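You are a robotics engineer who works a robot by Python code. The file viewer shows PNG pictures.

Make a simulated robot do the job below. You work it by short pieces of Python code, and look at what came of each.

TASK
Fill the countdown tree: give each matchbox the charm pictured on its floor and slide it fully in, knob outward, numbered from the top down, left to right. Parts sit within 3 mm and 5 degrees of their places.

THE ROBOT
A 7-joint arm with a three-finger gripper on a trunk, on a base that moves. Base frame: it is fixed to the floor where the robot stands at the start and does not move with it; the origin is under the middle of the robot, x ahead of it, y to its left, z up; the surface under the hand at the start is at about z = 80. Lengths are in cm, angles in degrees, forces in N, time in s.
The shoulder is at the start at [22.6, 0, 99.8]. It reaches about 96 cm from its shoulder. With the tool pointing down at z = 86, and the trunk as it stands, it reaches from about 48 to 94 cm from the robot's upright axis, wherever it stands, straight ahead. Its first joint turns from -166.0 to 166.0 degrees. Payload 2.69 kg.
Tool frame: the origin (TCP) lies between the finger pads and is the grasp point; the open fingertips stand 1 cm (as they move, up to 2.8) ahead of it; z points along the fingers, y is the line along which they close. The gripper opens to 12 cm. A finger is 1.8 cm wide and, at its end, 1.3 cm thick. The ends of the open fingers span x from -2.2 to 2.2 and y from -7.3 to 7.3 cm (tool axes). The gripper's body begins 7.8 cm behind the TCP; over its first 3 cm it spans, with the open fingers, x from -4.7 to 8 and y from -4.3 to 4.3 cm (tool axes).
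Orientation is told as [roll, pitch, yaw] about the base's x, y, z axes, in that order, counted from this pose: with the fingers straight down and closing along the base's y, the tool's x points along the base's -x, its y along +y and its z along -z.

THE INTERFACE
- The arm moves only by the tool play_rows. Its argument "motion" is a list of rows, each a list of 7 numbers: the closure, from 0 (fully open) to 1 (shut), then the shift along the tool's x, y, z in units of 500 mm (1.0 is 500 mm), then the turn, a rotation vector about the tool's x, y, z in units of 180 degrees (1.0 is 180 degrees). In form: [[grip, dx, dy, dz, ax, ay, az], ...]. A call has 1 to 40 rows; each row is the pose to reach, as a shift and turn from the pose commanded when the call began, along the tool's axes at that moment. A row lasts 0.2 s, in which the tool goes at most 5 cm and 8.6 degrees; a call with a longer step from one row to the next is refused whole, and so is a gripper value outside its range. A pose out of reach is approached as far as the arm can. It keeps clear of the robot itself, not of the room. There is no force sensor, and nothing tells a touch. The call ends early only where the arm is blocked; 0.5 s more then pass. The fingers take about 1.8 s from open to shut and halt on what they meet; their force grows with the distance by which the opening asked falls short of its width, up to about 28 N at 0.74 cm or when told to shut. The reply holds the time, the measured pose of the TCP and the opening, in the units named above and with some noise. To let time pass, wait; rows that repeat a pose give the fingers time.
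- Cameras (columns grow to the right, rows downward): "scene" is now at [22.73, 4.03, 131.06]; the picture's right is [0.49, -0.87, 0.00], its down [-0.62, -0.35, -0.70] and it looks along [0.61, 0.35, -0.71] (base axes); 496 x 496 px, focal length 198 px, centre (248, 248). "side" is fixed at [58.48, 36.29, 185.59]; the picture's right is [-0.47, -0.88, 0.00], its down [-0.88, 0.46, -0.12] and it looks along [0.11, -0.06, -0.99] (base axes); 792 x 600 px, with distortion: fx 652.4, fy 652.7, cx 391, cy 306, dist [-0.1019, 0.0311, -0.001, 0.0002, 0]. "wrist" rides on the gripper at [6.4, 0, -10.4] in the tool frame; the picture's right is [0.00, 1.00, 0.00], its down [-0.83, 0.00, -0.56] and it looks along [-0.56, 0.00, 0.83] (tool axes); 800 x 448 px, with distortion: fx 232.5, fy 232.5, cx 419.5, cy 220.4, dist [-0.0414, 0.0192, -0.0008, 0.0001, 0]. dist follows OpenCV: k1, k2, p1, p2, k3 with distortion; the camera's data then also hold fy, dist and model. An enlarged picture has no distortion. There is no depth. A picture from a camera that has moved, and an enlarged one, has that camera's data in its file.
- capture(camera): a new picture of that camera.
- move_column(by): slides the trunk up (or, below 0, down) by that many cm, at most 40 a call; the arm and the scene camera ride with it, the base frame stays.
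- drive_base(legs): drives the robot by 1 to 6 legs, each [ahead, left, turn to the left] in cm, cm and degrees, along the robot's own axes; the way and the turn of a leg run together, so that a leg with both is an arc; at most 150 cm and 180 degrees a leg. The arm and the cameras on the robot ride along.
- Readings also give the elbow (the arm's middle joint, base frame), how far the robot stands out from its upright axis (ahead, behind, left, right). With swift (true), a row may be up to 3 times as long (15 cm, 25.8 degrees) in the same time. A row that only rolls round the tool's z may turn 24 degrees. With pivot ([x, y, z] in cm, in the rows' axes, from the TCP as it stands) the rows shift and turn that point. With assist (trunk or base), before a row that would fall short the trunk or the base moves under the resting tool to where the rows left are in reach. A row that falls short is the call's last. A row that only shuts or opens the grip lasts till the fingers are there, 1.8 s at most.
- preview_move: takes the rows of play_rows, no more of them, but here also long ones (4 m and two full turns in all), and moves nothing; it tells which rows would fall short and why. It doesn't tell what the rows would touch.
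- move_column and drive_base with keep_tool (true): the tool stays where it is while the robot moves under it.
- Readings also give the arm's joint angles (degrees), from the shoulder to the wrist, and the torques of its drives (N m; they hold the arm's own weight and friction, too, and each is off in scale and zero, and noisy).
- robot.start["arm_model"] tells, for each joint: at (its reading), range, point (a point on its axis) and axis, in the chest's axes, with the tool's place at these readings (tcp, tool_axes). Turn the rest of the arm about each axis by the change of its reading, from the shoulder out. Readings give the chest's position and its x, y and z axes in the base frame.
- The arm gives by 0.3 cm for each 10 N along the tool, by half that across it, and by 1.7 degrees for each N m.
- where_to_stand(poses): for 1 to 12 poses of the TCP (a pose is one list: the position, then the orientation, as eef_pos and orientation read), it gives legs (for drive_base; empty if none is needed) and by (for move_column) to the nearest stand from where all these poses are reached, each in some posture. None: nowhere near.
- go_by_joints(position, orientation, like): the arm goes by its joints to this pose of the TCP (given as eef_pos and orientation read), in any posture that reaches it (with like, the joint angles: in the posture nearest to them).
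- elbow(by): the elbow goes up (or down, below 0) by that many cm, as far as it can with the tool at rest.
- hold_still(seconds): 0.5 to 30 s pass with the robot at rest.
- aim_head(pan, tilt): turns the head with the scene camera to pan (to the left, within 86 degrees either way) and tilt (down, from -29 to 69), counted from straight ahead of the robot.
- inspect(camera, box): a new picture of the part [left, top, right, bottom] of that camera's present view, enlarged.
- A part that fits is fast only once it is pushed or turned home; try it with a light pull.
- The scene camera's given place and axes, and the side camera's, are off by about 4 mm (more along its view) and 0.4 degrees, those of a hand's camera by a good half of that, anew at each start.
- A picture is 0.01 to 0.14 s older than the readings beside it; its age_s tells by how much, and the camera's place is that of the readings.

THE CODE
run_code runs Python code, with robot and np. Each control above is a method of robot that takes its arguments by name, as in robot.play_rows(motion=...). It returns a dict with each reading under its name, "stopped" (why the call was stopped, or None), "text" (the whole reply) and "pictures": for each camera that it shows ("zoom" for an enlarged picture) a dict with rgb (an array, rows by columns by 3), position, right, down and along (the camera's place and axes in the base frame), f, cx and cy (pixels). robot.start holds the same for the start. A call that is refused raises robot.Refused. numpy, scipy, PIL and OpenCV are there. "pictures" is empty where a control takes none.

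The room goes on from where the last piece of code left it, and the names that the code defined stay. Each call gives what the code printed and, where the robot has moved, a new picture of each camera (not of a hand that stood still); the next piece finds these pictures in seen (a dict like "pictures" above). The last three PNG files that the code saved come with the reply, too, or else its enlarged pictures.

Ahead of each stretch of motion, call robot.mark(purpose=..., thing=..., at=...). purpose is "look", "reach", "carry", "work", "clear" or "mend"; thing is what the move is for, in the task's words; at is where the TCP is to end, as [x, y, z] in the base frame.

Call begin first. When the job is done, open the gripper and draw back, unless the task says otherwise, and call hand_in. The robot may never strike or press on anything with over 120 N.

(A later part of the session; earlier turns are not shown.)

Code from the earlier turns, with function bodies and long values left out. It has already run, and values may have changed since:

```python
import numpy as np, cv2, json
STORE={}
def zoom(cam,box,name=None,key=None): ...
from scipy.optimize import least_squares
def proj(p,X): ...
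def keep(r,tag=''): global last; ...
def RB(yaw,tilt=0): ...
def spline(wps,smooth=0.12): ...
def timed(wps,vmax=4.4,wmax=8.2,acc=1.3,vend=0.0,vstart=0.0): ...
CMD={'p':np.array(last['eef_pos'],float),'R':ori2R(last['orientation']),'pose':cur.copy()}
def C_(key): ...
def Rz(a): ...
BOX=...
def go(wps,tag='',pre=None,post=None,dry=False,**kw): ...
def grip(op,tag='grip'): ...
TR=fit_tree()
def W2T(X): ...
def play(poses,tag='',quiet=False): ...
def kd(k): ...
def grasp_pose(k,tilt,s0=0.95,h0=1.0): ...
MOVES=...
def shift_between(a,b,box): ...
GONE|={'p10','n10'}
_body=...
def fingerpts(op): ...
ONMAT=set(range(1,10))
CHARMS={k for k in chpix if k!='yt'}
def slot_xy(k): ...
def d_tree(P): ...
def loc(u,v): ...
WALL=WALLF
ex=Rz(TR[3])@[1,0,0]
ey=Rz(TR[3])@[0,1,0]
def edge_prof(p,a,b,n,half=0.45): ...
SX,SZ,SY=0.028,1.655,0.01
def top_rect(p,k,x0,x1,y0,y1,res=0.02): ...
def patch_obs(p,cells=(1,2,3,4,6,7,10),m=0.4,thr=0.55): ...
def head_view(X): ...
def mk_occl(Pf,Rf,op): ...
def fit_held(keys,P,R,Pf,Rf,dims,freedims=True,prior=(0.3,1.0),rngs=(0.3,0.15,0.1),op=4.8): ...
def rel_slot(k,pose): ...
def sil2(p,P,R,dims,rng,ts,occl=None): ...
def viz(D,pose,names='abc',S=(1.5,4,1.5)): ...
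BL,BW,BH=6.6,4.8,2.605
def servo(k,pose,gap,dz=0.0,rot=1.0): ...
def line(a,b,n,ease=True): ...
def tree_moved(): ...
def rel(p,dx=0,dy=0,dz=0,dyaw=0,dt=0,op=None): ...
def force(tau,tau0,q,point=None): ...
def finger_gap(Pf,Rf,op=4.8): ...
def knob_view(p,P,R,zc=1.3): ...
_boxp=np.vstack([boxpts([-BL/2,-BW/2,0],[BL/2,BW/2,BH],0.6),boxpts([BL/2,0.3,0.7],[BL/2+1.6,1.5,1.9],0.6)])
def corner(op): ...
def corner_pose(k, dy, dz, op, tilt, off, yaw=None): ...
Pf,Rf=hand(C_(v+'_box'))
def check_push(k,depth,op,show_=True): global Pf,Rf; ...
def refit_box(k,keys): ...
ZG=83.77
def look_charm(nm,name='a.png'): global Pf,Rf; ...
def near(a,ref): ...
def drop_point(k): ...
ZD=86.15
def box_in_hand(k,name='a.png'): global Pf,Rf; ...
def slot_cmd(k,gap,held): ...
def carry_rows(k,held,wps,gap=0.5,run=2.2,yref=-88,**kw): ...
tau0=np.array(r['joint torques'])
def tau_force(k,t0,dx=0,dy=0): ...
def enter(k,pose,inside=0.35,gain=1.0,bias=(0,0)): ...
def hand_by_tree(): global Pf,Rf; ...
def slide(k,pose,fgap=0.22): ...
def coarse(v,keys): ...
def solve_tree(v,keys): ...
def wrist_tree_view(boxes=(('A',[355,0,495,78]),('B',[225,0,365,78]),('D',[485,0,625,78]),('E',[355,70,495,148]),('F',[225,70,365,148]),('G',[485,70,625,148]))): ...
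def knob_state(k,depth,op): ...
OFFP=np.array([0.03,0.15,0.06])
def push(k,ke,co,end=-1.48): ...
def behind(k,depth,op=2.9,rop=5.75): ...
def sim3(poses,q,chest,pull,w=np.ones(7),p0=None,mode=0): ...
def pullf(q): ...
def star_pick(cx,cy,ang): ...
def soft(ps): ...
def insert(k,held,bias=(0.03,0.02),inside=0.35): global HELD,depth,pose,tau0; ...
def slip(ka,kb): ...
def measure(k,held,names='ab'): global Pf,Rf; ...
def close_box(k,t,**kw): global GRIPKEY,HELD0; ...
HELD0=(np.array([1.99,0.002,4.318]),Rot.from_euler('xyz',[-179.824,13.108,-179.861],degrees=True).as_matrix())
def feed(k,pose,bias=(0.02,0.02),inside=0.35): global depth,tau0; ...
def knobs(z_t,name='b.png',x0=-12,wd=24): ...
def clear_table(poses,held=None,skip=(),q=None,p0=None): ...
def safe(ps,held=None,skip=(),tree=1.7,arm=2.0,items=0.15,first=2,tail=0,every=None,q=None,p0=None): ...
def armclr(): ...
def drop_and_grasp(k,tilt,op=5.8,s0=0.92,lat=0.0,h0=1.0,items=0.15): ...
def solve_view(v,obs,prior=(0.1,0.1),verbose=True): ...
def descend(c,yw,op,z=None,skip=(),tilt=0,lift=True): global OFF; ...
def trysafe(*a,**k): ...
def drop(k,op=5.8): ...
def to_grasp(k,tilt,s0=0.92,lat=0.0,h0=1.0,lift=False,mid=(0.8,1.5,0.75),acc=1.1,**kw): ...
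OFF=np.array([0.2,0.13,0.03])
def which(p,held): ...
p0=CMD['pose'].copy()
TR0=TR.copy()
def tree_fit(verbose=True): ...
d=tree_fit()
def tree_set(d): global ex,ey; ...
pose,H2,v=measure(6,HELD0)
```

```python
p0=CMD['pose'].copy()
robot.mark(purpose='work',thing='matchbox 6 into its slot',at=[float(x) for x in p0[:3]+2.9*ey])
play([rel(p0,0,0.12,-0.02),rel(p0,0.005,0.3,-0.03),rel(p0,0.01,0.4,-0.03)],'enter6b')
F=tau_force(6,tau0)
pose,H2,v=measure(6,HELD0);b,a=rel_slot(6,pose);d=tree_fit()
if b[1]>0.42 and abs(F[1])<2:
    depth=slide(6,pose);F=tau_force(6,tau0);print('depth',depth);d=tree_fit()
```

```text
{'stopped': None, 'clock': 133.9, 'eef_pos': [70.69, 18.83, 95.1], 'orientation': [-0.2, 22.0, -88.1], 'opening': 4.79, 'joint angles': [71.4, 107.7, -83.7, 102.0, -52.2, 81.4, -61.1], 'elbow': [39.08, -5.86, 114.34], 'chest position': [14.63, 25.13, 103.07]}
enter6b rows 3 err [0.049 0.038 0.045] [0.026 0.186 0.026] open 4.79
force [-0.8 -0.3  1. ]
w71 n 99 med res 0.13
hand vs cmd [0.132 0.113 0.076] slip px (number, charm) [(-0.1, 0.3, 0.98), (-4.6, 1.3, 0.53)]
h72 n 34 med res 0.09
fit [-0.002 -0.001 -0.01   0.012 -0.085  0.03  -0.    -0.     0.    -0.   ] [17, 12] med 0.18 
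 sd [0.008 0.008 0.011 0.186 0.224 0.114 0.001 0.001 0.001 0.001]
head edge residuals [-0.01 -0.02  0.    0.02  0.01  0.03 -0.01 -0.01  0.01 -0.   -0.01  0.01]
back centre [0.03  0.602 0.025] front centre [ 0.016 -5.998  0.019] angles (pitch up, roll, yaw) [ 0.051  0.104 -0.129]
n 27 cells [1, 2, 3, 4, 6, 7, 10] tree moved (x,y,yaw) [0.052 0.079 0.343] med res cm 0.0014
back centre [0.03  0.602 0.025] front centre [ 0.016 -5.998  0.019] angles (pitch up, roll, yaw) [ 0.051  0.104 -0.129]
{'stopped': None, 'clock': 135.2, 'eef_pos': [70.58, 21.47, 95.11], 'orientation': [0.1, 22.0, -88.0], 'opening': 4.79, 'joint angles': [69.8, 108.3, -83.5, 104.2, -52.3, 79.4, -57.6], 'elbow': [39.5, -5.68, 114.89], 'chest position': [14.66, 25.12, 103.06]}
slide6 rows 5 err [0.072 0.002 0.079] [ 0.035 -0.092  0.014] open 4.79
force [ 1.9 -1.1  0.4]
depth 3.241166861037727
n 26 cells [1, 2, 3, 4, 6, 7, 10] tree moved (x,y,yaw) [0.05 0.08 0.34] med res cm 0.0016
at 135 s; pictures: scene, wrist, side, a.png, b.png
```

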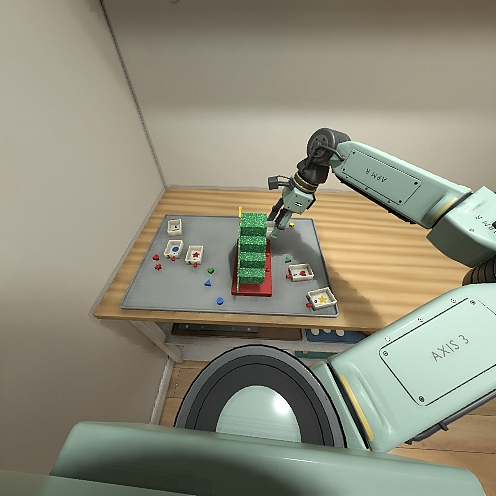

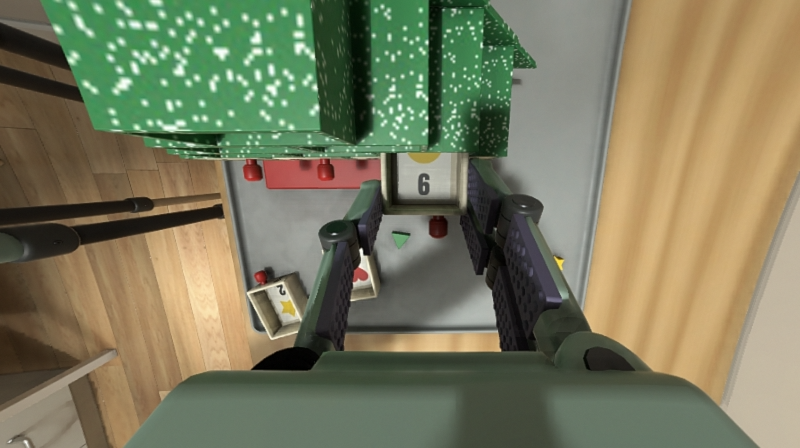

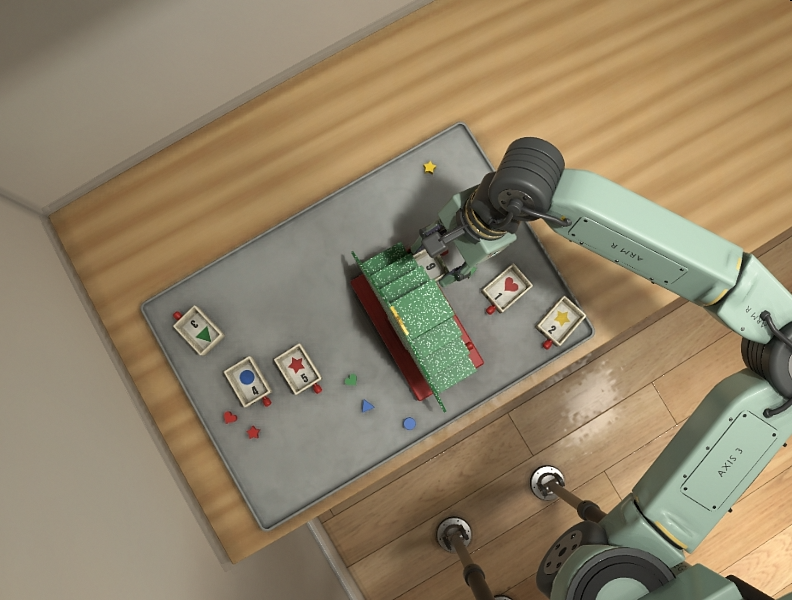

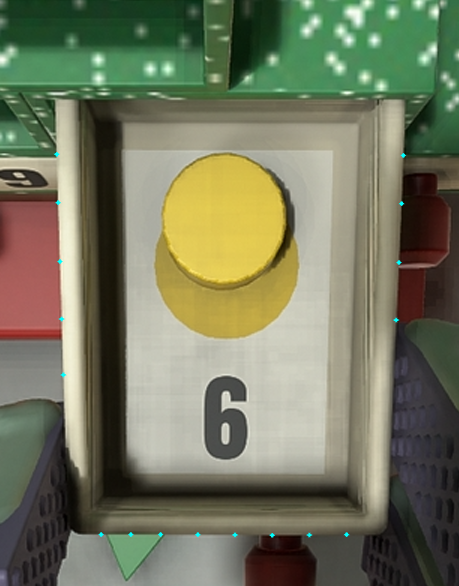

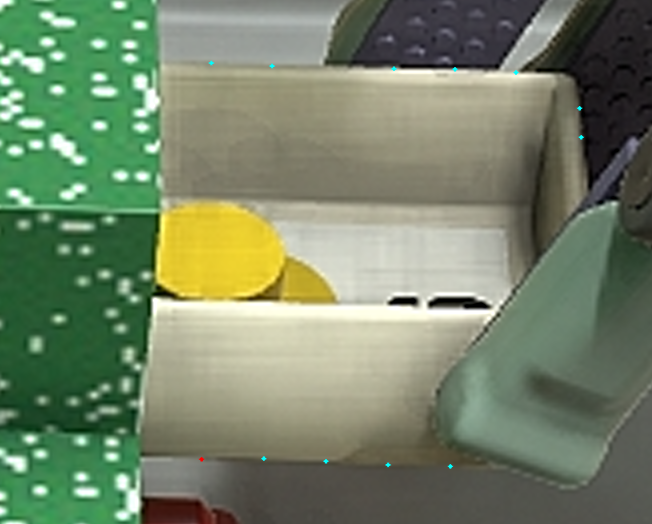

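```python
ke,co=behind(6,depth)
```

```text
{'stopped': None, 'clock': 137.4, 'eef_pos': [69.56, 16.25, 93.72], 'orientation': [0.2, 22.0, -88.2], 'opening': 2.92, 'joint angles': [75.1, 105.7, -83.9, 103.5, -53.7, 81.7, -63.5], 'elbow': [36.98, -7.53, 113.06], 'chest position': [14.63, 25.13, 103.07]}
behind6 rows 8 err [-0.006  0.156  0.067] [ 0.038 -0.184 -0.223] open 2.92
w73 n 44 med res 0.14
hand vs cmd [0.038 0.19  0.018]
h74 n 34 med res 0.11
fit [ 0.038 -0.03  -0.024  0.444 -0.338 -0.587  0.     0.     0.    -0.   ] [18, 10] med 0.44 
 sd [0.01  0.018 0.021 0.446 0.529 0.21  0.001 0.001 0.001 0.001]
knob end [ 0.81  -5.015 -0.155] corner [ 0.909 -5.448 -0.662]
at 137 s; pictures: scene, wrist, side, a.png
```

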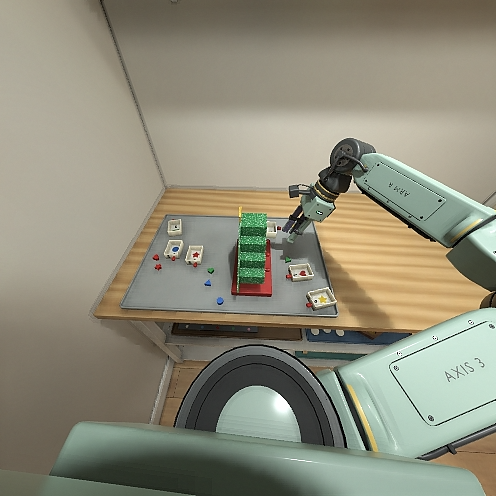

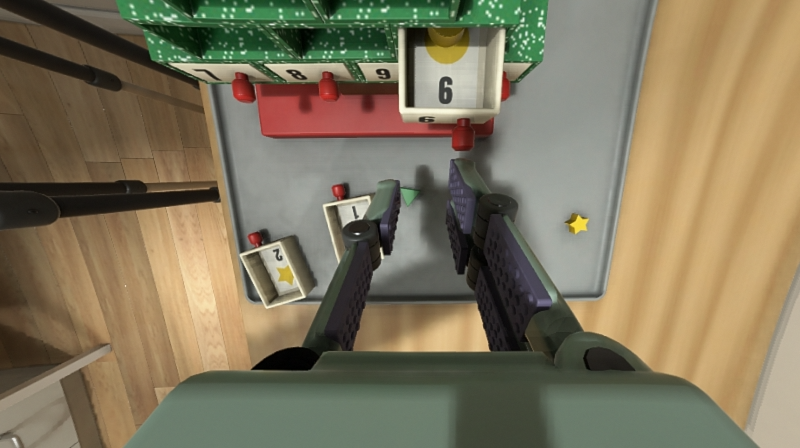

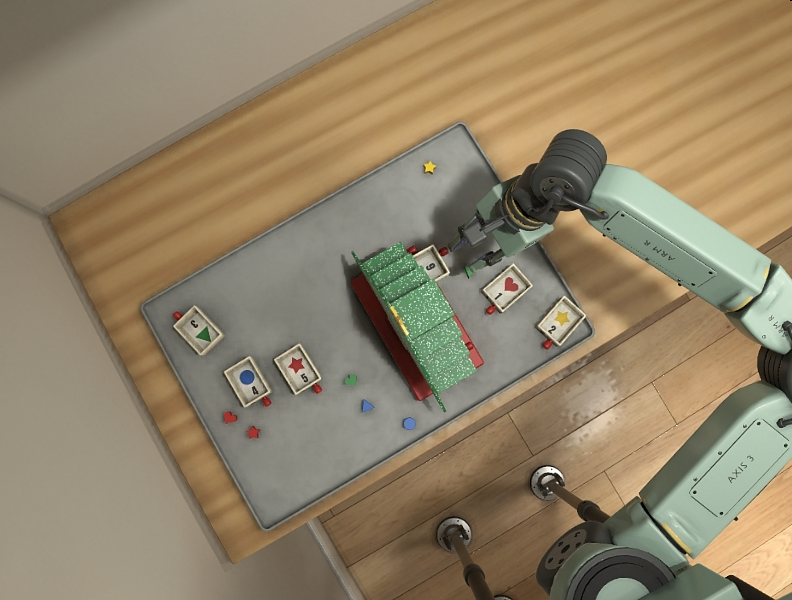

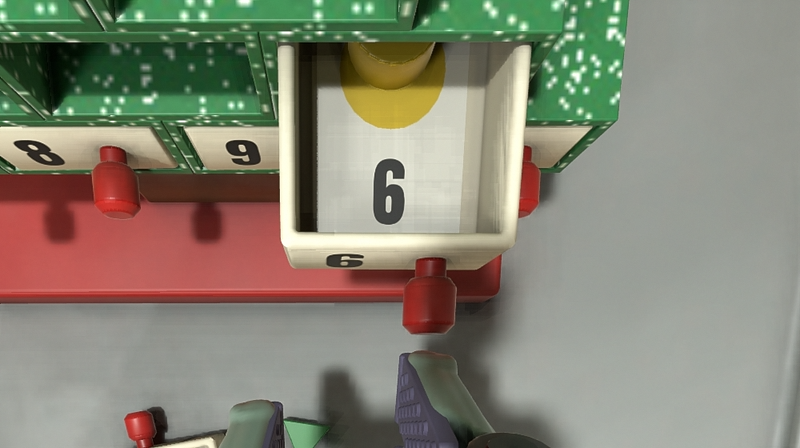

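```python
def push(k,ke,co,end=-1.52,extra=0.0):
    p0=CMD['pose'].copy();t0=np.array(last['joint torques']);x,z=slot_xy(k);o=np.array([x+SX,SY,z+WALL+1.3])
    cn=W2T(CMD['p']+OFFP+CMD['R']@corner(p0[5]))[0]-o;print('nominal corner',cn)
    gap=ke[1]-cn[1];tot=end-cn[1]
    assert 0.05<gap<1.0 and abs(co[0]-ke[0])<0.35 and -0.75<co[2]-ke[2]<-0.15 and abs(cn[1]-co[1])<0.2
    rise=np.clip(-ke[2],0.1,0.25)+0.05;dx=ke[0]-cn[0]
    ys_=[gap*0.55,gap+0.2,gap+0.85,gap+1.7,tot-0.85,tot-0.35,tot-0.1,tot];zs=[0,0.25,0.8,1,1,1,1,1]
    robot.mark(purpose='work',thing='matchbox %d: push home'%k,at=[float(x) for x in p0[:3]+tot*ey])
    play([rel(p0,dx,y,rise*z+extra*(1 if i else 0.6)) for i,(y,z) in enumerate(zip(ys_,zs))],'push%d'%k)
    tau_force(k,t0,0.9,-1.5);hand_by_tree()
    print('corner',W2T(Pf+Rf@corner(p0[5]))[0]-o);tree_fit()
print(OFFP)
push(6,ke,co,end=-1.52,extra=0.15)
knobs(slot_xy(6)[1]);zoom('wrist',[380,110,540,200],'a.png');
```

```text
[0.03 0.15 0.06]
nominal corner [ 0.899 -5.499 -0.64 ]
{'stopped': None, 'clock': 139.2, 'eef_pos': [69.31, 20.19, 94.13], 'orientation': [0.0, 22.0, -88.1], 'opening': 2.87, 'joint angles': [72.8, 107.6, -83.8, 106.7, -52.8, 78.7, -58.6], 'elbow': [37.89, -6.61, 114.32], 'chest position': [14.7, 25.13, 103.24]}
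push6 rows 8 err [-0.014  0.124  0.122] [ 0.032  0.001 -0.049] open 2.87
force [-1.2 -3.7  0.9]
w75 n 100 med res 0.12
hand vs cmd [-0.053  0.077  0.119]
corner [ 0.729 -1.584 -0.209]
n 26 cells [1, 2, 3, 4, 6, 7, 10] tree moved (x,y,yaw) [0.05  0.081 0.346] med res cm 0.0017
at 139 s; pictures: scene, wrist, side, b.png, a.png
```

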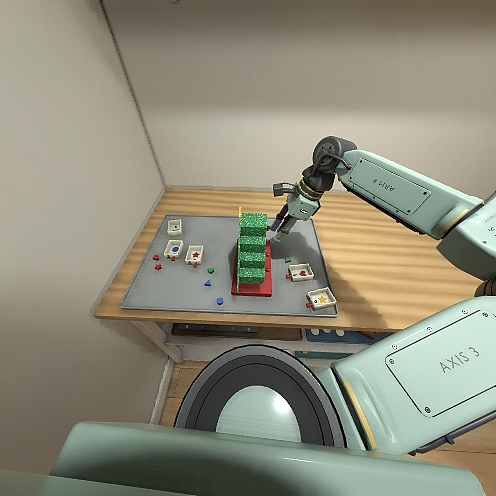

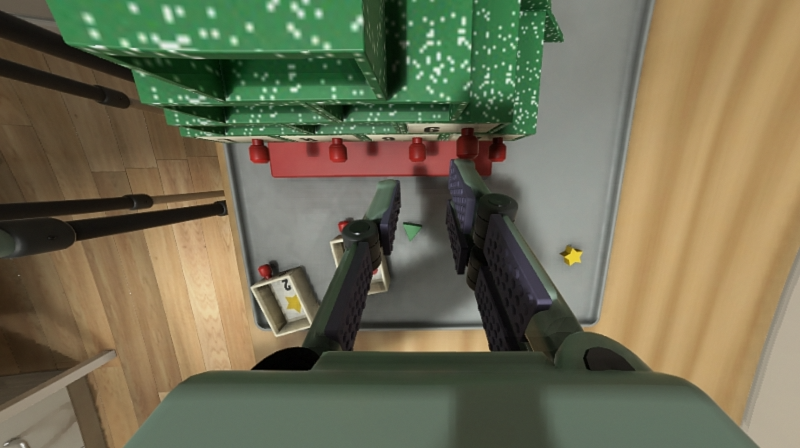

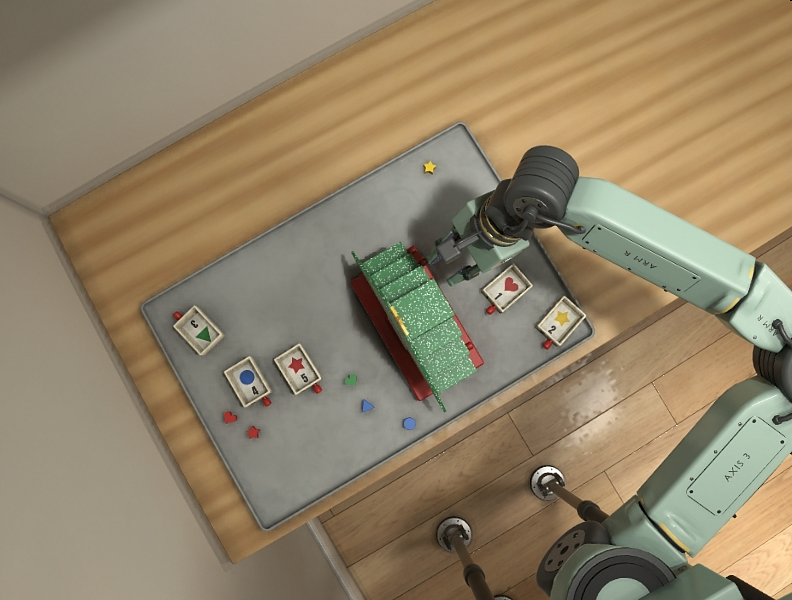

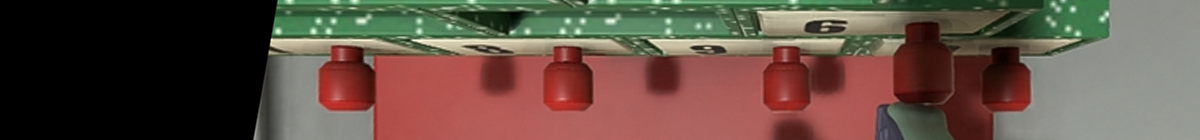

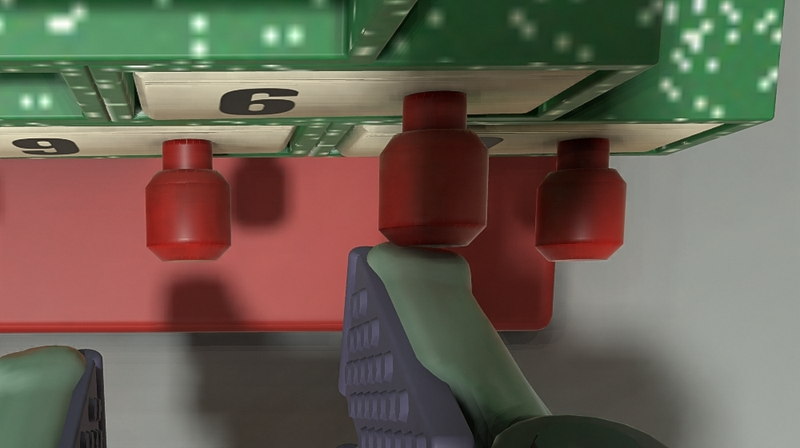

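```python
p0=CMD['pose'].copy();P0=p0[:3]+OFF
c,yw=star_pick(61.61,58.91,-238.5);print(c,yw,OFF)
for wps in ([[*(P0-2*ey+[0,0,0.7]),p0[3],20,2.9],[65.5,16.5,101.5,-98,12,2.9],[59.5,28,106.5,-118,4,2.9],[59.5,45,103,-138,0,2.9],[*c,95,yw,0,2.9]],
            [[*(P0-2*ey+[0,0,0.7]),p0[3],20,2.9],[66,16.5,102,-98,12,2.9],[60.5,28,107.5,-118,4,2.9],[60,45,104,-138,0,2.9],[*c,96,yw,0,2.9]],):
    ps=soft(go(wps,dry=True,acc=1.2));print(len(ps));Q=trysafe(ps,first=3,tree=2.0)
E=np.r_[c-OFF[:2],ZG-OFF[2],yw,0,2.9]
C,Q2=clear_table([E],None,('rs',),p0=E);print(C)
print(CHARMS,ONMAT)
```

```text
[61.554 59.001] -148.5 [0.2  0.13 0.03]
19
tree  -0.0 1.0 2.4 4.7 5.1 2.7 2.0 1.7 0.1 1.3 3.6 7.1 9.9 9.9 9.9 9.9 9.9 9.9 9.9 
items 9.1 9.1 9.9 9.9 9.9 9.9 9.9 9.9 9.9 9.9 9.9 9.9 9.9 9.9 9.9 9.9 9.4 9.2 9.1 
arm   9.9 9.9 9.9 9.9 9.9 9.9 9.9 9.9 9.9 9.9 9.9 9.9 9.9 9.9 9.2 7.6 6.4 6.1 6.0 
mat 10.17 wall 5.6 q end [  9. 107. -82.  99. -72.  95.  60.] j7 [-60.  60.] j4max 118
NOT SAFE
19
tree  -0.0 1.0 2.4 4.8 5.2 3.2 2.9 1.6 -0.3 0.7 3.7 7.0 9.9 9.9 9.9 9.9 9.9 9.9 9.9 
items 9.1 9.1 9.9 9.9 9.9 9.9 9.9 9.9 9.9 9.9 9.9 9.9 9.9 9.9 9.9 9.9 9.9 9.9 9.9 
arm   9.9 9.9 9.9 9.9 9.9 9.9 9.9 9.9 9.9 9.9 9.9 9.9 9.9 9.9 9.6 7.7 6.5 6.2 6.1 
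mat 10.17 wall 5.6 q end [  9. 107. -81.  98. -72.  96.  60.] j7 [-60.  60.] j4max 115
NOT SAFE
[[20.9    0.749  0.455  9.959  5.553]]
{'gh', 'rh', 'rs', 'gt', 'ys', 'bc', 'bt'} {1, 2, 3, 4, 5}
at 139 s; pictures: none, as the robot has not moved
```

```python
OFF=np.array([0.1,0.12,0.04]);P0=p0[:3]+OFF
cands=[[[*(P0-2*ey+[0,0,0.7]),p0[3],20,2.9],[62.5,16.5,100,-98,12,2.9],[55.5,29,104,-118,4,2.9],[57,45,102,-138,0,2.9],[*c,95,yw,0,2.9]],
       [[*(P0-2*ey+[0,0,0.7]),p0[3],20,2.9],[63,16.5,101,-98,12,2.9],[56.5,29,105.5,-118,4,2.9],[57.5,45,102.5,-138,0,2.9],[*c,95,yw,0,2.9]]]
for wps in cands:
    ps=soft(go(wps,dry=True,acc=1.2));print(len(ps));Q=trysafe(ps,first=3,tree=2.0)
```

```text
19
tree  -0.0 1.0 2.4 4.5 5.2 2.9 1.8 2.5 1.7 2.3 4.1 7.5 9.9 9.9 9.9 9.9 9.9 9.9 9.9 
items 9.1 9.1 9.8 9.9 9.9 9.9 9.9 9.9 9.9 9.9 9.9 9.9 9.9 9.9 9.9 9.9 9.4 9.2 9.1 
arm   9.9 9.9 9.9 9.9 9.9 9.9 9.9 9.9 9.9 9.9 9.9 9.9 9.9 9.9 9.5 7.8 6.5 6.2 6.0 
mat 10.19 wall 5.6 q end [  9. 107. -82.  99. -72.  95.  60.] j7 [-60.  60.] j4max 127
NOT SAFE
19
tree  -0.0 1.0 2.4 4.6 5.3 2.7 1.6 2.3 2.1 2.5 4.2 7.5 9.9 9.9 9.9 9.9 9.9 9.9 9.9 
items 9.1 9.1 9.9 9.9 9.9 9.9 9.9 9.9 9.9 9.9 9.9 9.9 9.9 9.9 9.9 9.9 9.4 9.2 9.1 
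arm   9.9 9.9 9.9 9.9 9.9 9.9 9.9 9.9 9.9 9.9 9.9 9.9 9.9 9.9 9.5 7.8 6.5 6.1 6.0 
mat 10.18 wall 5.6 q end [  9. 107. -82.  99. -72.  95.  60.] j7 [-60.  60.] j4max 124
NOT SAFE
at 139 s; pictures: none, as the robot has not moved
```

```python
from scipy.optimize import minimize
def hand_clear(ps,held=None,skip=(),step=3):
    out=[]
    for p in ps:
        H=np.vstack([_body[::step],fingerpts(max(p[5],BW) if held is not None else p[5])])
        if held is not None: H=np.vstack([H,held[0]+_boxp@held[1].T])
        out.append(p[:3]+OFF+H@RB(p[3],p[4]).T)
    n=[len(o) for o in out];A=np.vstack(out);dt=d_tree(A);i=np.r_[0,np.cumsum(n)[:-1]]
    return np.minimum.reduceat(dt,i)
def opt_path(wps,free,held=None,target=3.0,i0=None,i1=None,start=None,n=26,it=220):
    W=np.array([np.r_[CMD['pose'][:3]+OFF,CMD['pose'][3:]] if start is None else start]+[np.array(w,float) for w in wps]);free=[i+1 for i in free]
    def build(x):
        V=W.copy();V[free,:3]+=x.reshape(-1,3);return V
    def cost(x):
        V=build(x);f,L=spline([np.r_[v[:3]-OFF,v[3:]] for v in V]);P=f(np.linspace(0,L,n*2))
        a=np.linalg.norm(P[:,:3]+OFF-V[0,:3],axis=1);b=np.linalg.norm(P[:,:3]+OFF-V[-1,:3],axis=1)
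        need=np.minimum(target,np.minimum(c0+0.55*a,c1+0.45*b));d=hand_clear(P,held)
        D=np.diff(P[:,:3],axis=0);l=np.linalg.norm(D,axis=1);U=D/l[:,None];bend=(np.linalg.norm(np.diff(U,axis=0),axis=1)**2/l[1:]).sum()
        return l.sum()+6*bend+15*(np.maximum(need-d,0)**2).sum()
    c0=hand_clear([np.r_[W[0,:3]-OFF,W[0,3:]]],held)[0];c1=hand_clear([np.r_[W[-1,:3]-OFF,W[-1,3:]]],held)[0]
    s=minimize(cost,np.zeros(3*len(free)),method='L-BFGS-B',options=dict(eps=0.02,maxfun=it));V=build(s.x);print('cost',round(s.fun,1),np.round(V[free,:3],1).tolist());return [list(v) for v in V[1:]]
import time;t_=time.time()
wps=opt_path(cands[1],[1,2,3]);print(time.time()-t_)
ps=soft(go(wps,dry=True,acc=1.2));print(len(ps));Q=trysafe(ps,first=3,tree=2.0)
```

```text
cost 65.6 [[64.8, 15.7, 100.4], [55.4, 27.1, 106.8], [58.4, 44.4, 101.4]]
77.22100973129272
19
tree  -0.0 1.1 2.8 5.3 5.6 3.5 2.9 3.8 3.2 2.9 3.5 6.1 9.5 9.9 9.9 9.9 9.9 9.9 9.9 
items 9.1 9.1 9.9 9.9 9.9 9.9 9.9 9.9 9.9 9.9 9.9 9.9 9.9 9.9 9.9 9.9 9.4 9.2 9.1 
arm   9.9 9.9 9.9 9.9 9.9 9.9 9.9 9.9 9.9 9.9 9.9 9.9 9.9 9.9 9.4 8.1 6.7 6.3 6.1 
mat 10.19 wall 5.6 q end [  9. 107. -82.  99. -72.  95.  60.] j7 [-60.  60.] j4max 124
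at 139 s; pictures: none, as the robot has not moved
```

```python
robot.mark(purpose='reach',thing='red star charm',at=[float(c[0]),float(c[1]),ZG])
play(ps,'hover rs');armclr();look_charm('rs')
print(Pf-CMD['p'],last['elbow'])
```

```text
{'stopped': None, 'clock': 143.2, 'eef_pos': [61.5, 58.94, 95.04], 'orientation': [0.3, -0.2, -148.5], 'opening': 2.93, 'joint angles': [9.3, 110.1, -84.4, 98.4, -69.4, 92.7, 59.1], 'elbow': [58.83, 22.91, 115.84], 'chest position': [14.7, 25.16, 103.24]}
hover rs rows 19 err [0.046 0.059 0.08 ] [-0.36   0.014  0.001] open 2.93
arm clearance 7.3
w76 ['rh', 'rs', 'n4', 'p4', 'n5'] rms 0.71 
  hand [61.432 58.926 95.025] [   0.257    0.156 -148.599] vs given [ 0.1   -0.136 -0.009] vs cmd [-0.022  0.045  0.065] [-0.138 -0.267 -0.1  ]
charm centre in tool axes [ 0.116  0.028 13.937] tip z 92.21031391493595
[-0.022  0.045  0.065] [58.83, 22.91, 115.84]
at 143 s; pictures: scene, wrist, side, a.png
```

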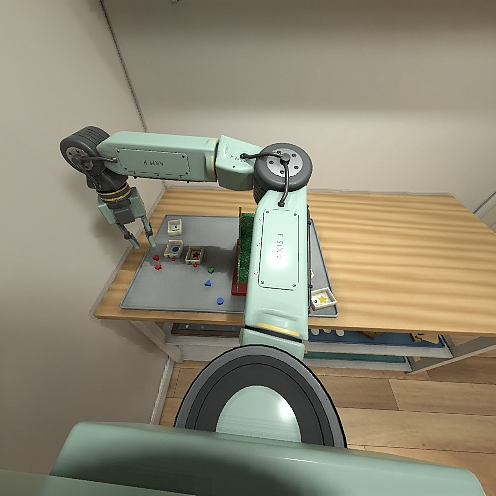

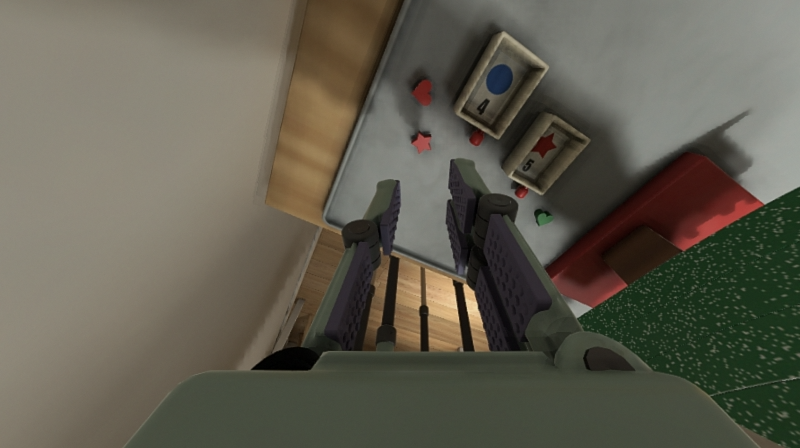

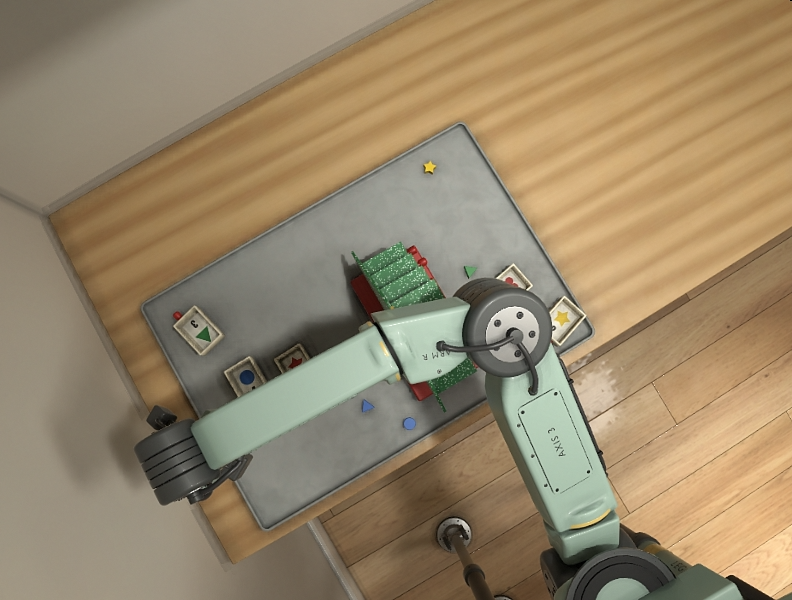

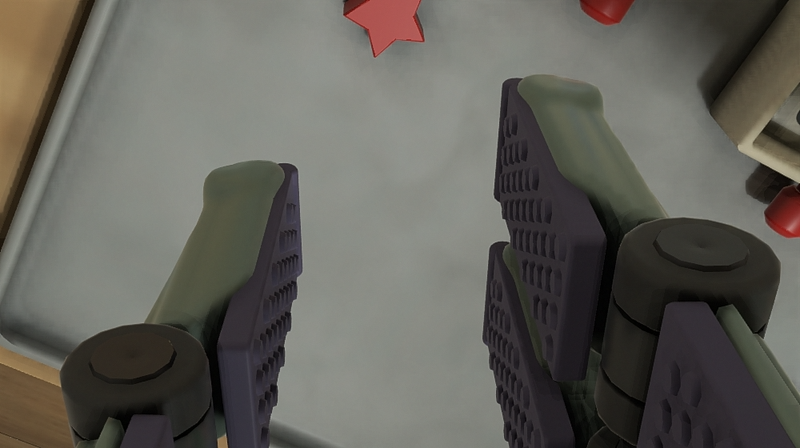

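```python
OFF=np.array([0.04,0.06,0.02])
E=np.r_[np.array([c[0],c[1],ZG])-OFF,yw,0,2.9];p0=CMD['pose']
ps=np.array([p0+t*(E-p0) for t in(0.13,0.42,0.72,0.91,0.98,1.0)]);ps[2:,:2]=E[:2]
trysafe(ps,skip=('rs',),arm=1.5)
for m in MOVES:
    if m[0] in('down','hover yc') or m[0].startswith('to box'): print(m[0],np.round(m[1][:3],1),np.round(m[2][-1][:3],1),m[3],m[4])
```

```text
tree  9.9 9.9 9.9 9.9 9.9 9.9 
items 7.6 4.4 1.2 0.7 0.7 0.7 
arm   6.5 5.0 3.0 1.7 1.2 1.0 
mat 0.46 wall 5.6 q end [  9. 102. -93. 103. -79.  84.  62.] j7 [60. 62.] j4max 103
NOT SAFE
to box10 [52.1 47.4 86. ] [56.4 48.  84. ] [ 28.7 103.5 -84.2 131.8 -76.1  85.1 -82.9] [ 26.2  98.  -88.8 116.7 -70.5  88.8 -96.2]
to box9 [73.7  9.  86. ] [69.7  9.  84.1] [ 67.9 107.5 -95.7  99.3 -73.7  81.8  28.7] [ 80.4 106.9 -94.2 117.  -83.7  69.1  36.1]
down [76.9 52.8 91.9] [76.9 52.9 83.6] [   7.5  123.4 -115.    77.8  -51.2   76.5   20.8] [   9.3  111.5 -110.7   80.5  -64.6   74.6   26.5]
to box8 [80.7 12.8 86.1] [80.2  8.7 84.1] [ 55.3  99.9 -91.4  85.6 -80.2  89.5 -52.4] [ 62.4  93.3 -88.1  81.7 -75.6  86.5 -63.2]
to box7 [56.2 58.5 86.1] [52.5 60.3 84.1] [  9.8 104.5 -90.  111.3 -76.7  84.8 125.4] [  0.1 108.7 -95.7 115.9 -83.4  85.7 138.9]
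hover yc [55.7 19.9 91.1] [84.5 53.9 95.9] [ 85.   93.3 -71.6 134.3 -66.9  91.3 -39.8] [ -0.2 105.3 -90.7  49.9 -78.   99.4 -88.9]
down [84.5 53.9 95.9] [84.5 53.9 83.7] [  -8.4  122.8 -135.9   49.9  -36.4   83.5  -99.1] [  -1.5  109.1 -120.6   56.7  -56.9   77.1  -90.7]
to box6 [67.8 39.  86.1] [72.3 39.2 84.3] [  36.9  123.8 -103.7  112.7  -61.8   66.5 -117.4] [  26.2  103.9 -101.7   83.6  -57.7   94.1 -129.2]
at 143 s; pictures: none, as the robot has not moved
```

```python
descend(c,yw,2.9,skip=('rs',));look_charm('rs');print(Pf-CMD['p'])
```

```text
{'stopped': None, 'clock': 144.1, 'eef_pos': [61.53, 59.04, 94.88], 'orientation': [0.3, -0.1, -148.4], 'opening': 2.93, 'joint angles': [9.3, 123.3, -95.9, 98.5, -57.7, 80.7, 53.2], 'elbow': [55.38, 23.7, 122.5], 'chest position': [14.68, 25.16, 103.22]}
tree  9.9 9.9 9.9 9.9 9.9 9.9 
items 7.6 4.4 1.2 0.7 0.7 0.7 
arm   9.9 8.2 5.7 4.2 3.7 3.5 
mat 0.46 wall 5.6 q end [  9. 107. -98. 103. -75.  79.  60.] j7 [56. 60.] j4max 103
{'stopped': None, 'clock': 145.6, 'eef_pos': [61.48, 59.21, 83.72], 'orientation': [0.3, -0.2, -148.4], 'opening': 2.93, 'joint angles': [8.3, 106.8, -97.6, 102.8, -75.1, 79.4, 60.6], 'elbow': [59.28, 23.54, 113.22], 'chest position': [14.71, 25.16, 103.28]}
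down rows 6 err [-0.034  0.269 -0.03 ] [-0.36   0.013  0.101] open 2.93
arm clearance 3.4
w77 ['rh', 'rs', 'n4', 'p4'] rms 0.77 
  hand [61.567 59.142 83.832] [   0.11     0.186 -148.521] vs given [ 0.064 -0.068  0.054] vs cmd [0.053 0.201 0.082] [ 0.003 -0.216 -0.022]
charm centre in tool axes [-0.083  0.198  2.744] tip z 81.01738686227927
[0.053 0.201 0.082]
at 146 s; pictures: scene, wrist, side, a.png
```

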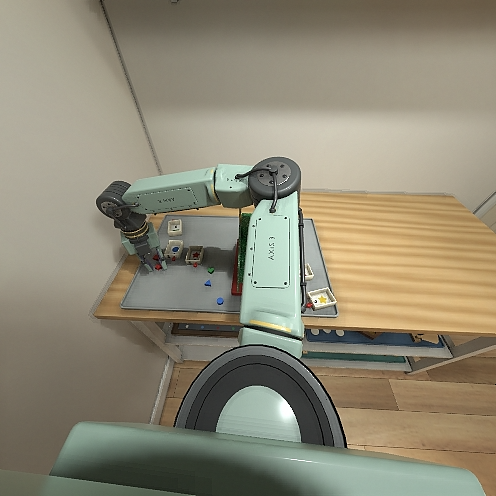

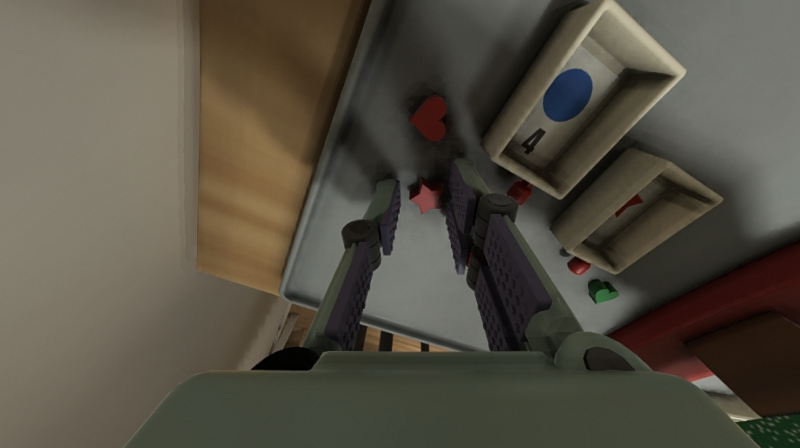

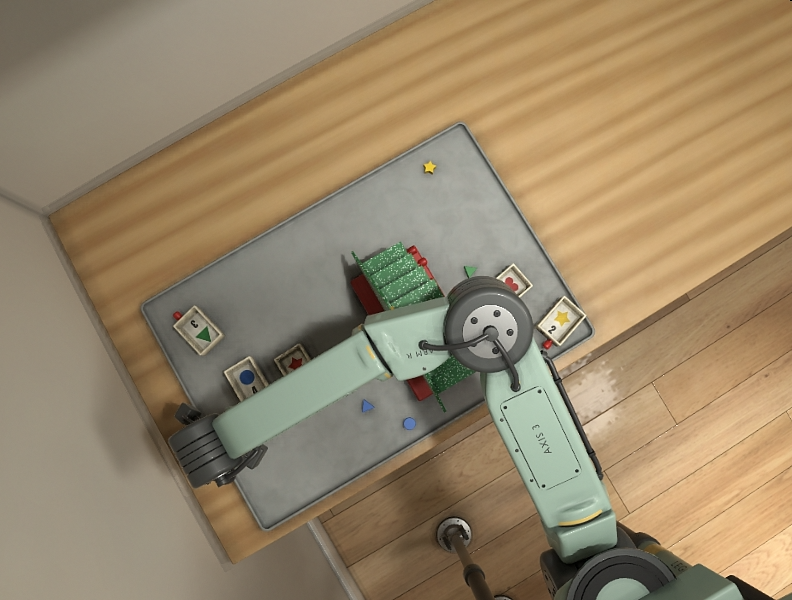

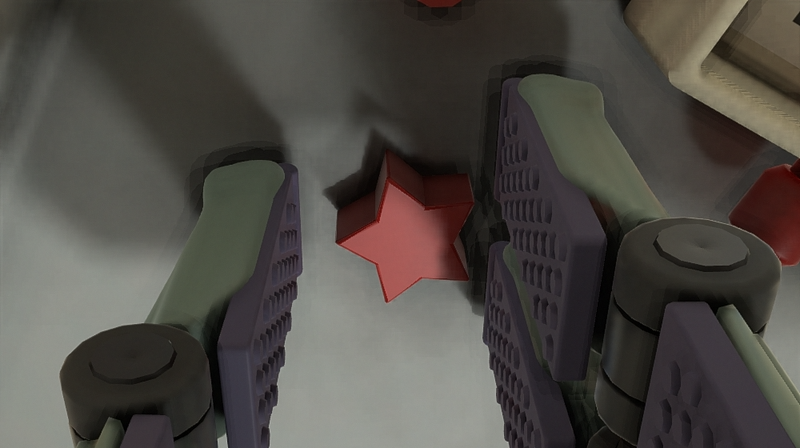

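```python
grip(1.55);GONE.add('rs');CHARMS.discard('rs');assert 1.8<last['opening']<2.3
OFF=np.array([0.06,0.14,0.06])
D=drop_point(5);yk=near(BOX[5][2],yw);print(D,yk)
P0=CMD['pose'][:3]+OFF
ps=soft(go([[P0[0]+0.15,P0[1]-0.3,86.6,yw-2,0,1.55],[63.6,55,88.3,-160,0,1.55],[D[0]+1.0,D[1]+1.5,87.6,yk+3,0,1.55],[D[0],D[1],ZD,yk,0,1.55]],dry=True,acc=1.2))
Q=trysafe(ps,arm=1.5);print(np.round(ps,1))
```

```text
{'stopped': None, 'clock': 146.7, 'eef_pos': [61.48, 59.21, 83.71], 'orientation': [0.3, -0.1, -148.4], 'opening': 2.06, 'joint angles': [8.3, 106.8, -97.6, 102.8, -75.1, 79.4, 60.6], 'elbow': [59.28, 23.54, 113.22], 'chest position': [14.7, 25.16, 103.28]}
grip rows 1 err [-0.034  0.269 -0.04 ] [-0.308 -0.072  0.1  ] open 2.06
[68.311 48.009 80.5  ] -175.4972195291844
tree  9.9 9.9 9.9 9.9 9.9 9.9 9.9 9.9 9.9 
items 1.1 1.0 1.3 2.2 2.2 1.7 0.6 0.4 0.3 
arm   3.7 4.5 5.2 5.5 5.3 4.6 3.8 3.6 3.5 
mat 0.81 wall 5.5 q end [ 25. 107. -94. 105. -74.  82.  73.] j7 [61. 73.] j4max 105
[[  61.5   58.9   84.3 -148.7    0.     1.6]
 [  61.6   58.8   86.1 -149.8    0.     1.6]
 [  62.4   57.    87.8 -155.     0.     1.6]
 [  64.4   53.9   88.2 -162.3    0.     1.6]
 [  67.6   51.5   88.  -167.8    0.     1.6]
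 [  69.2   49.3   87.5 -172.6    0.     1.6]
 [  68.6   48.2   86.5 -174.9    0.     1.6]
 [  68.3   47.9   86.2 -175.3    0.     1.6]
 [  68.3   47.9   86.1 -175.5    0.     1.6]]
at 147 s; pictures: scene, wrist, side
```

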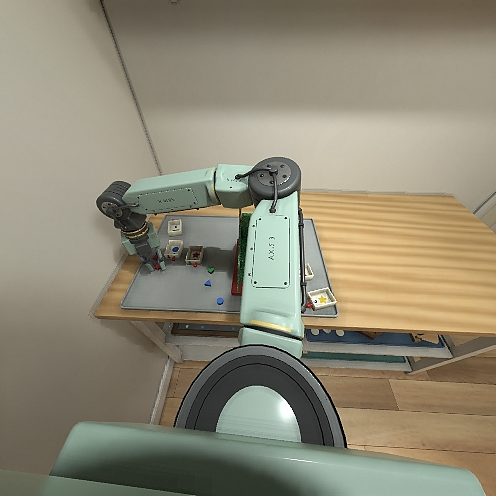

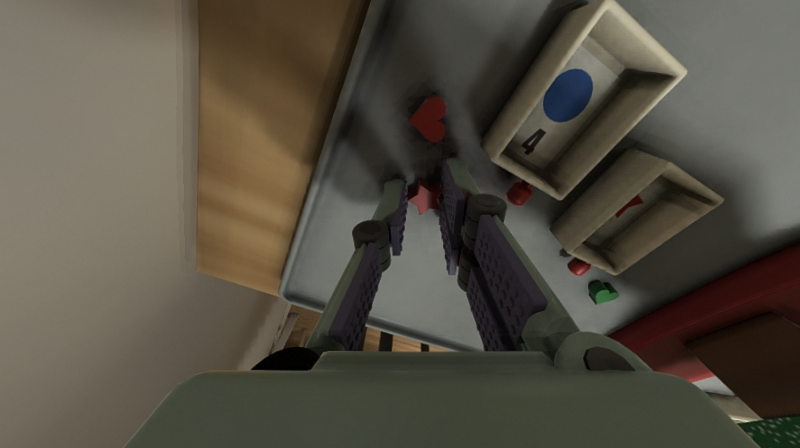

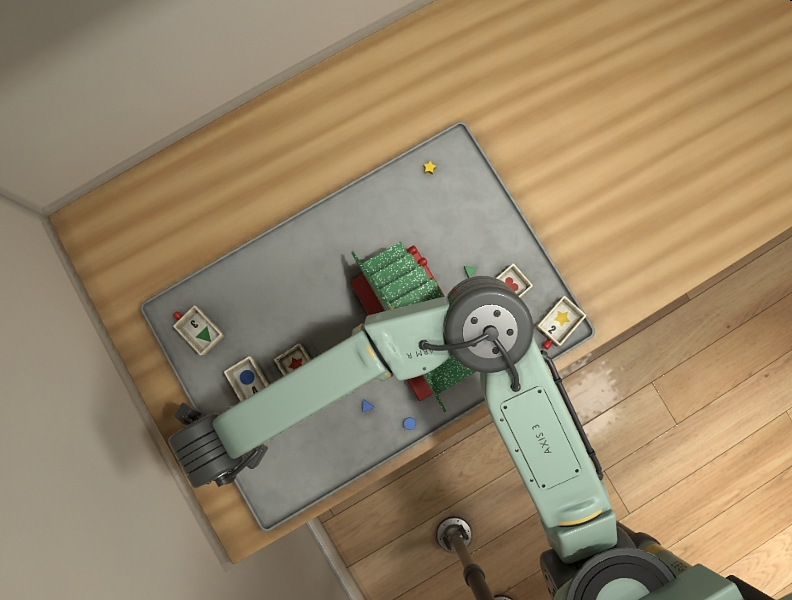

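```python
ps=soft(go([[P0[0]+0.15,P0[1]-0.3,86.6,yw-2,0,1.55],[63.5,55.5,88.4,-159,0,1.55],[D[0]-0.7,D[1]+1.2,87.7,yk+3,0,1.55],[D[0],D[1],ZD,yk,0,1.55]],dry=True,acc=1.2))
safe(ps,arm=1.5);print(np.round(ps,1))
robot.mark(purpose='carry',thing='red star charm to matchbox 5',at=[float(D[0]),float(D[1]),ZD])
play(ps,'carry rs');armclr();zoom('wrist',[330,110,510,270],'a.png');
for tl in (12,16,20):
    G=grasp_pose(5,tl,s0=0.92,h0=1.0);M=G-0.8*kd(5)+[0,0,1.5];p0=CMD['pose'].copy();p0[5]=5.8
    ps=soft(timed([p0,[*(M-OFF),yk,tl*0.75,5.8],[*(G-OFF),yk,tl,5.8]],acc=1.1));print(tl);trysafe(ps,skip=(5,),arm=1.5,p0=p0)
```

```text
tree  9.9 9.9 9.9 9.9 9.9 9.9 9.9 9.9 9.9 
items 1.1 1.0 1.2 2.2 2.2 1.8 0.7 0.4 0.3 
arm   3.7 4.5 5.2 5.5 5.4 4.8 3.8 3.5 3.5 
mat 0.79 wall 5.5 q end [ 25. 107. -94. 105. -74.  82.  73.] j7 [61. 73.] j4max 105
[[  61.5   58.9   84.3 -148.7    0.     1.6]
 [  61.6   58.8   85.9 -149.7    0.     1.6]
 [  62.3   57.4   87.8 -154.2    0.     1.6]
 [  64.    54.4   88.3 -161.2    0.     1.6]
 [  66.1   51.3   88.1 -167.7    0.     1.6]
 [  67.5   49.1   87.6 -172.5    0.     1.6]
 [  68.1   48.1   86.5 -174.8    0.     1.6]
 [  68.2   47.9   86.2 -175.3    0.     1.6]
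 [  68.3   47.9   86.1 -175.5    0.     1.6]]
{'stopped': None, 'clock': 148.8, 'eef_pos': [68.31, 48.06, 86.02], 'orientation': [-0.2, 0.1, -175.3], 'opening': 2.06, 'joint angles': [25.1, 106.7, -93.8, 104.4, -74.6, 82.2, 73.0], 'elbow': [57.37, 13.91, 113.47], 'chest position': [14.64, 25.25, 103.19]}
carry rs rows 9 err [ 0.059  0.191 -0.07 ] [ 0.207 -0.084  0.197] open 2.06
arm clearance 3.3
12
tree  9.3 9.2 9.1 9.0 8.9 8.9 
items 1.2 1.3 1.2 1.2 1.1 1.1 
arm   3.6 3.7 3.7 3.1 2.8 2.7 
mat 0.64 wall 18.1 q end [ 29. 108. -93. 122. -89.  78.  89.] j7 [75. 89.] j4max 122
16
tree  9.3 9.2 9.2 9.1 8.9 8.8 8.8 
items 1.2 1.3 1.2 1.2 1.2 1.1 1.1 
arm   3.6 3.7 3.8 3.8 3.3 3.0 2.8 
mat 0.49 wall 18.1 q end [ 29. 108. -93. 125. -94.  78.  93.] j7 [74. 93.] j4max 125
20
tree  9.3 9.2 9.2 9.1 9.1 8.8 8.7 8.7 
items 1.2 1.3 1.2 1.2 1.2 1.1 1.1 1.1 
arm   3.6 3.7 3.8 3.9 3.9 3.3 3.1 3.0 
mat 0.34 wall 18.1 q end [ 29. 107. -94. 128. -99.  78.  97.] j7 [74. 97.] j4max 128
at 149 s; pictures: scene, wrist, side, a.png
```

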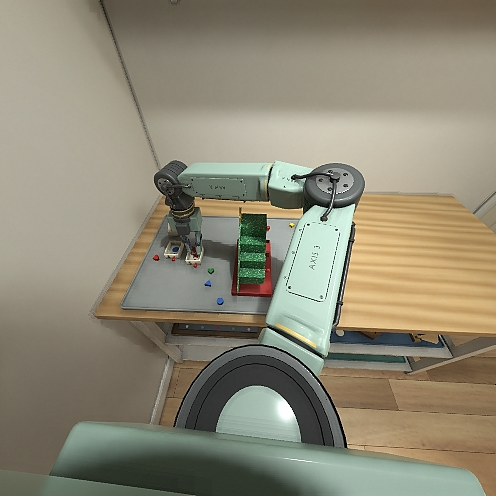

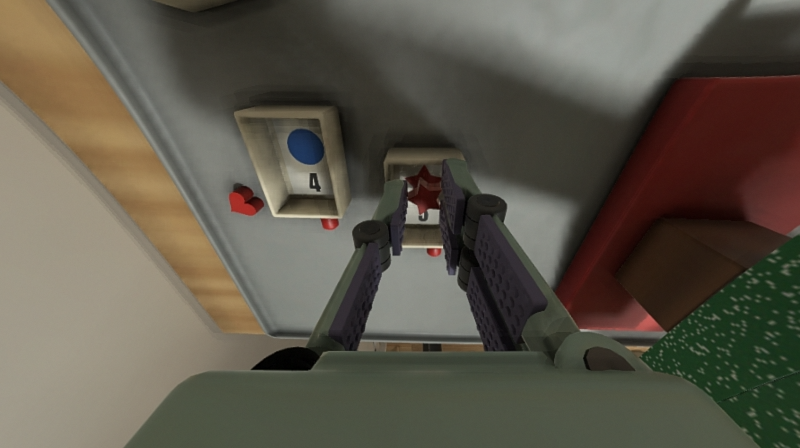

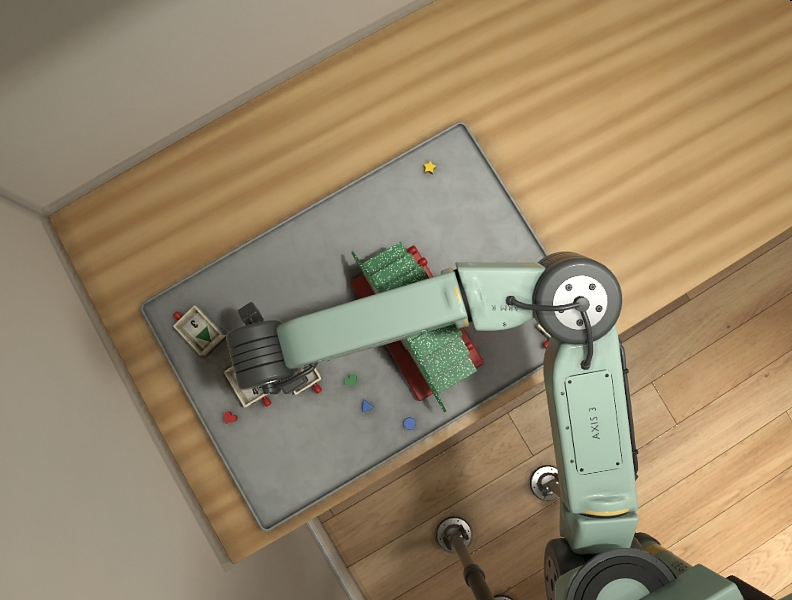

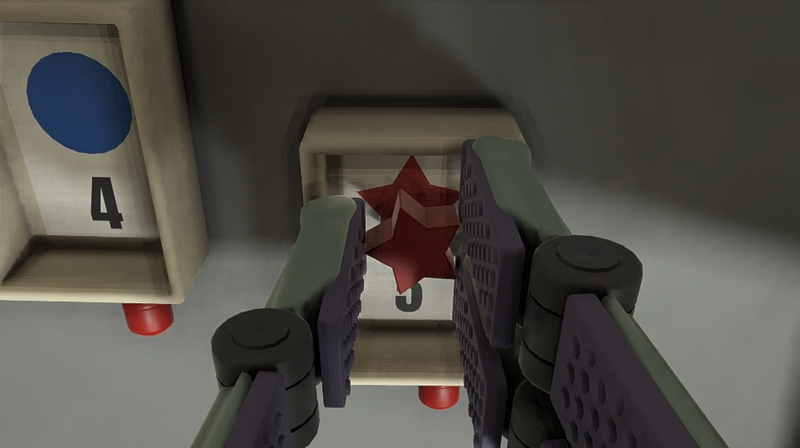

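```python
OFF=np.array([0.06,0.16,0.02])
held,t=drop_and_grasp(5,16,op=5.8,s0=0.92,h0=1.1)
```

```text
tree  9.3 9.2 9.2 9.1 9.0 8.9 8.8 
items 1.2 1.2 1.2 1.2 1.2 1.1 1.1 
arm   3.6 3.7 3.8 3.9 3.4 3.1 2.9 
mat 0.59 wall 18.1 q end [ 29. 108. -93. 125. -94.  78.  93.] j7 [74. 93.] j4max 125
{'stopped': None, 'clock': 149.8, 'eef_pos': [68.3, 48.05, 86.03], 'orientation': [-0.2, 0.1, -175.3], 'opening': 5.8, 'joint angles': [25.1, 106.7, -93.8, 104.4, -74.6, 82.2, 73.0], 'elbow': [57.37, 13.91, 113.47], 'chest position': [14.64, 25.25, 103.19]}
release rows 1 err [ 0.049  0.181 -0.06 ] [ 0.207 -0.084  0.197] open 5.8
{'stopped': None, 'clock': 151.5, 'eef_pos': [64.06, 47.85, 84.2], 'orientation': [-0.1, 16.0, -175.3], 'opening': 5.8, 'joint angles': [28.7, 108.1, -93.4, 124.3, -93.1, 77.3, 92.6], 'elbow': [56.49, 11.83, 113.9], 'chest position': [14.59, 25.17, 103.05]}
to box5 rows 7 err [ 0.131  0.341 -0.013] [0.096 0.008 0.225] open 5.8
arm clearance 3.1
w78 ['n5', 'n4', 'p4'] rms 0.53 
  hand [64.054 47.823 84.279] [  -0.339   16.273 -175.307] vs given [-0.103  0.094  0.018] vs cmd [0.125 0.314 0.066] [ 0.346 -0.247  0.284]
fit [-0.001  0.015 -0.079  0.009  0.015 -0.106 -0.     0.    -0.     0.   ] [32] med 0.13 
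 sd [0.006 0.007 0.009 0.185 0.184 0.074 0.001 0.001 0.001 0.001]
s0 1.01 lateral -0.18 h0 1.23 held [1.855 0.201 4.559] [-179.551   16.256 -179.592]
at 152 s; pictures: scene, wrist, side, a.png
```

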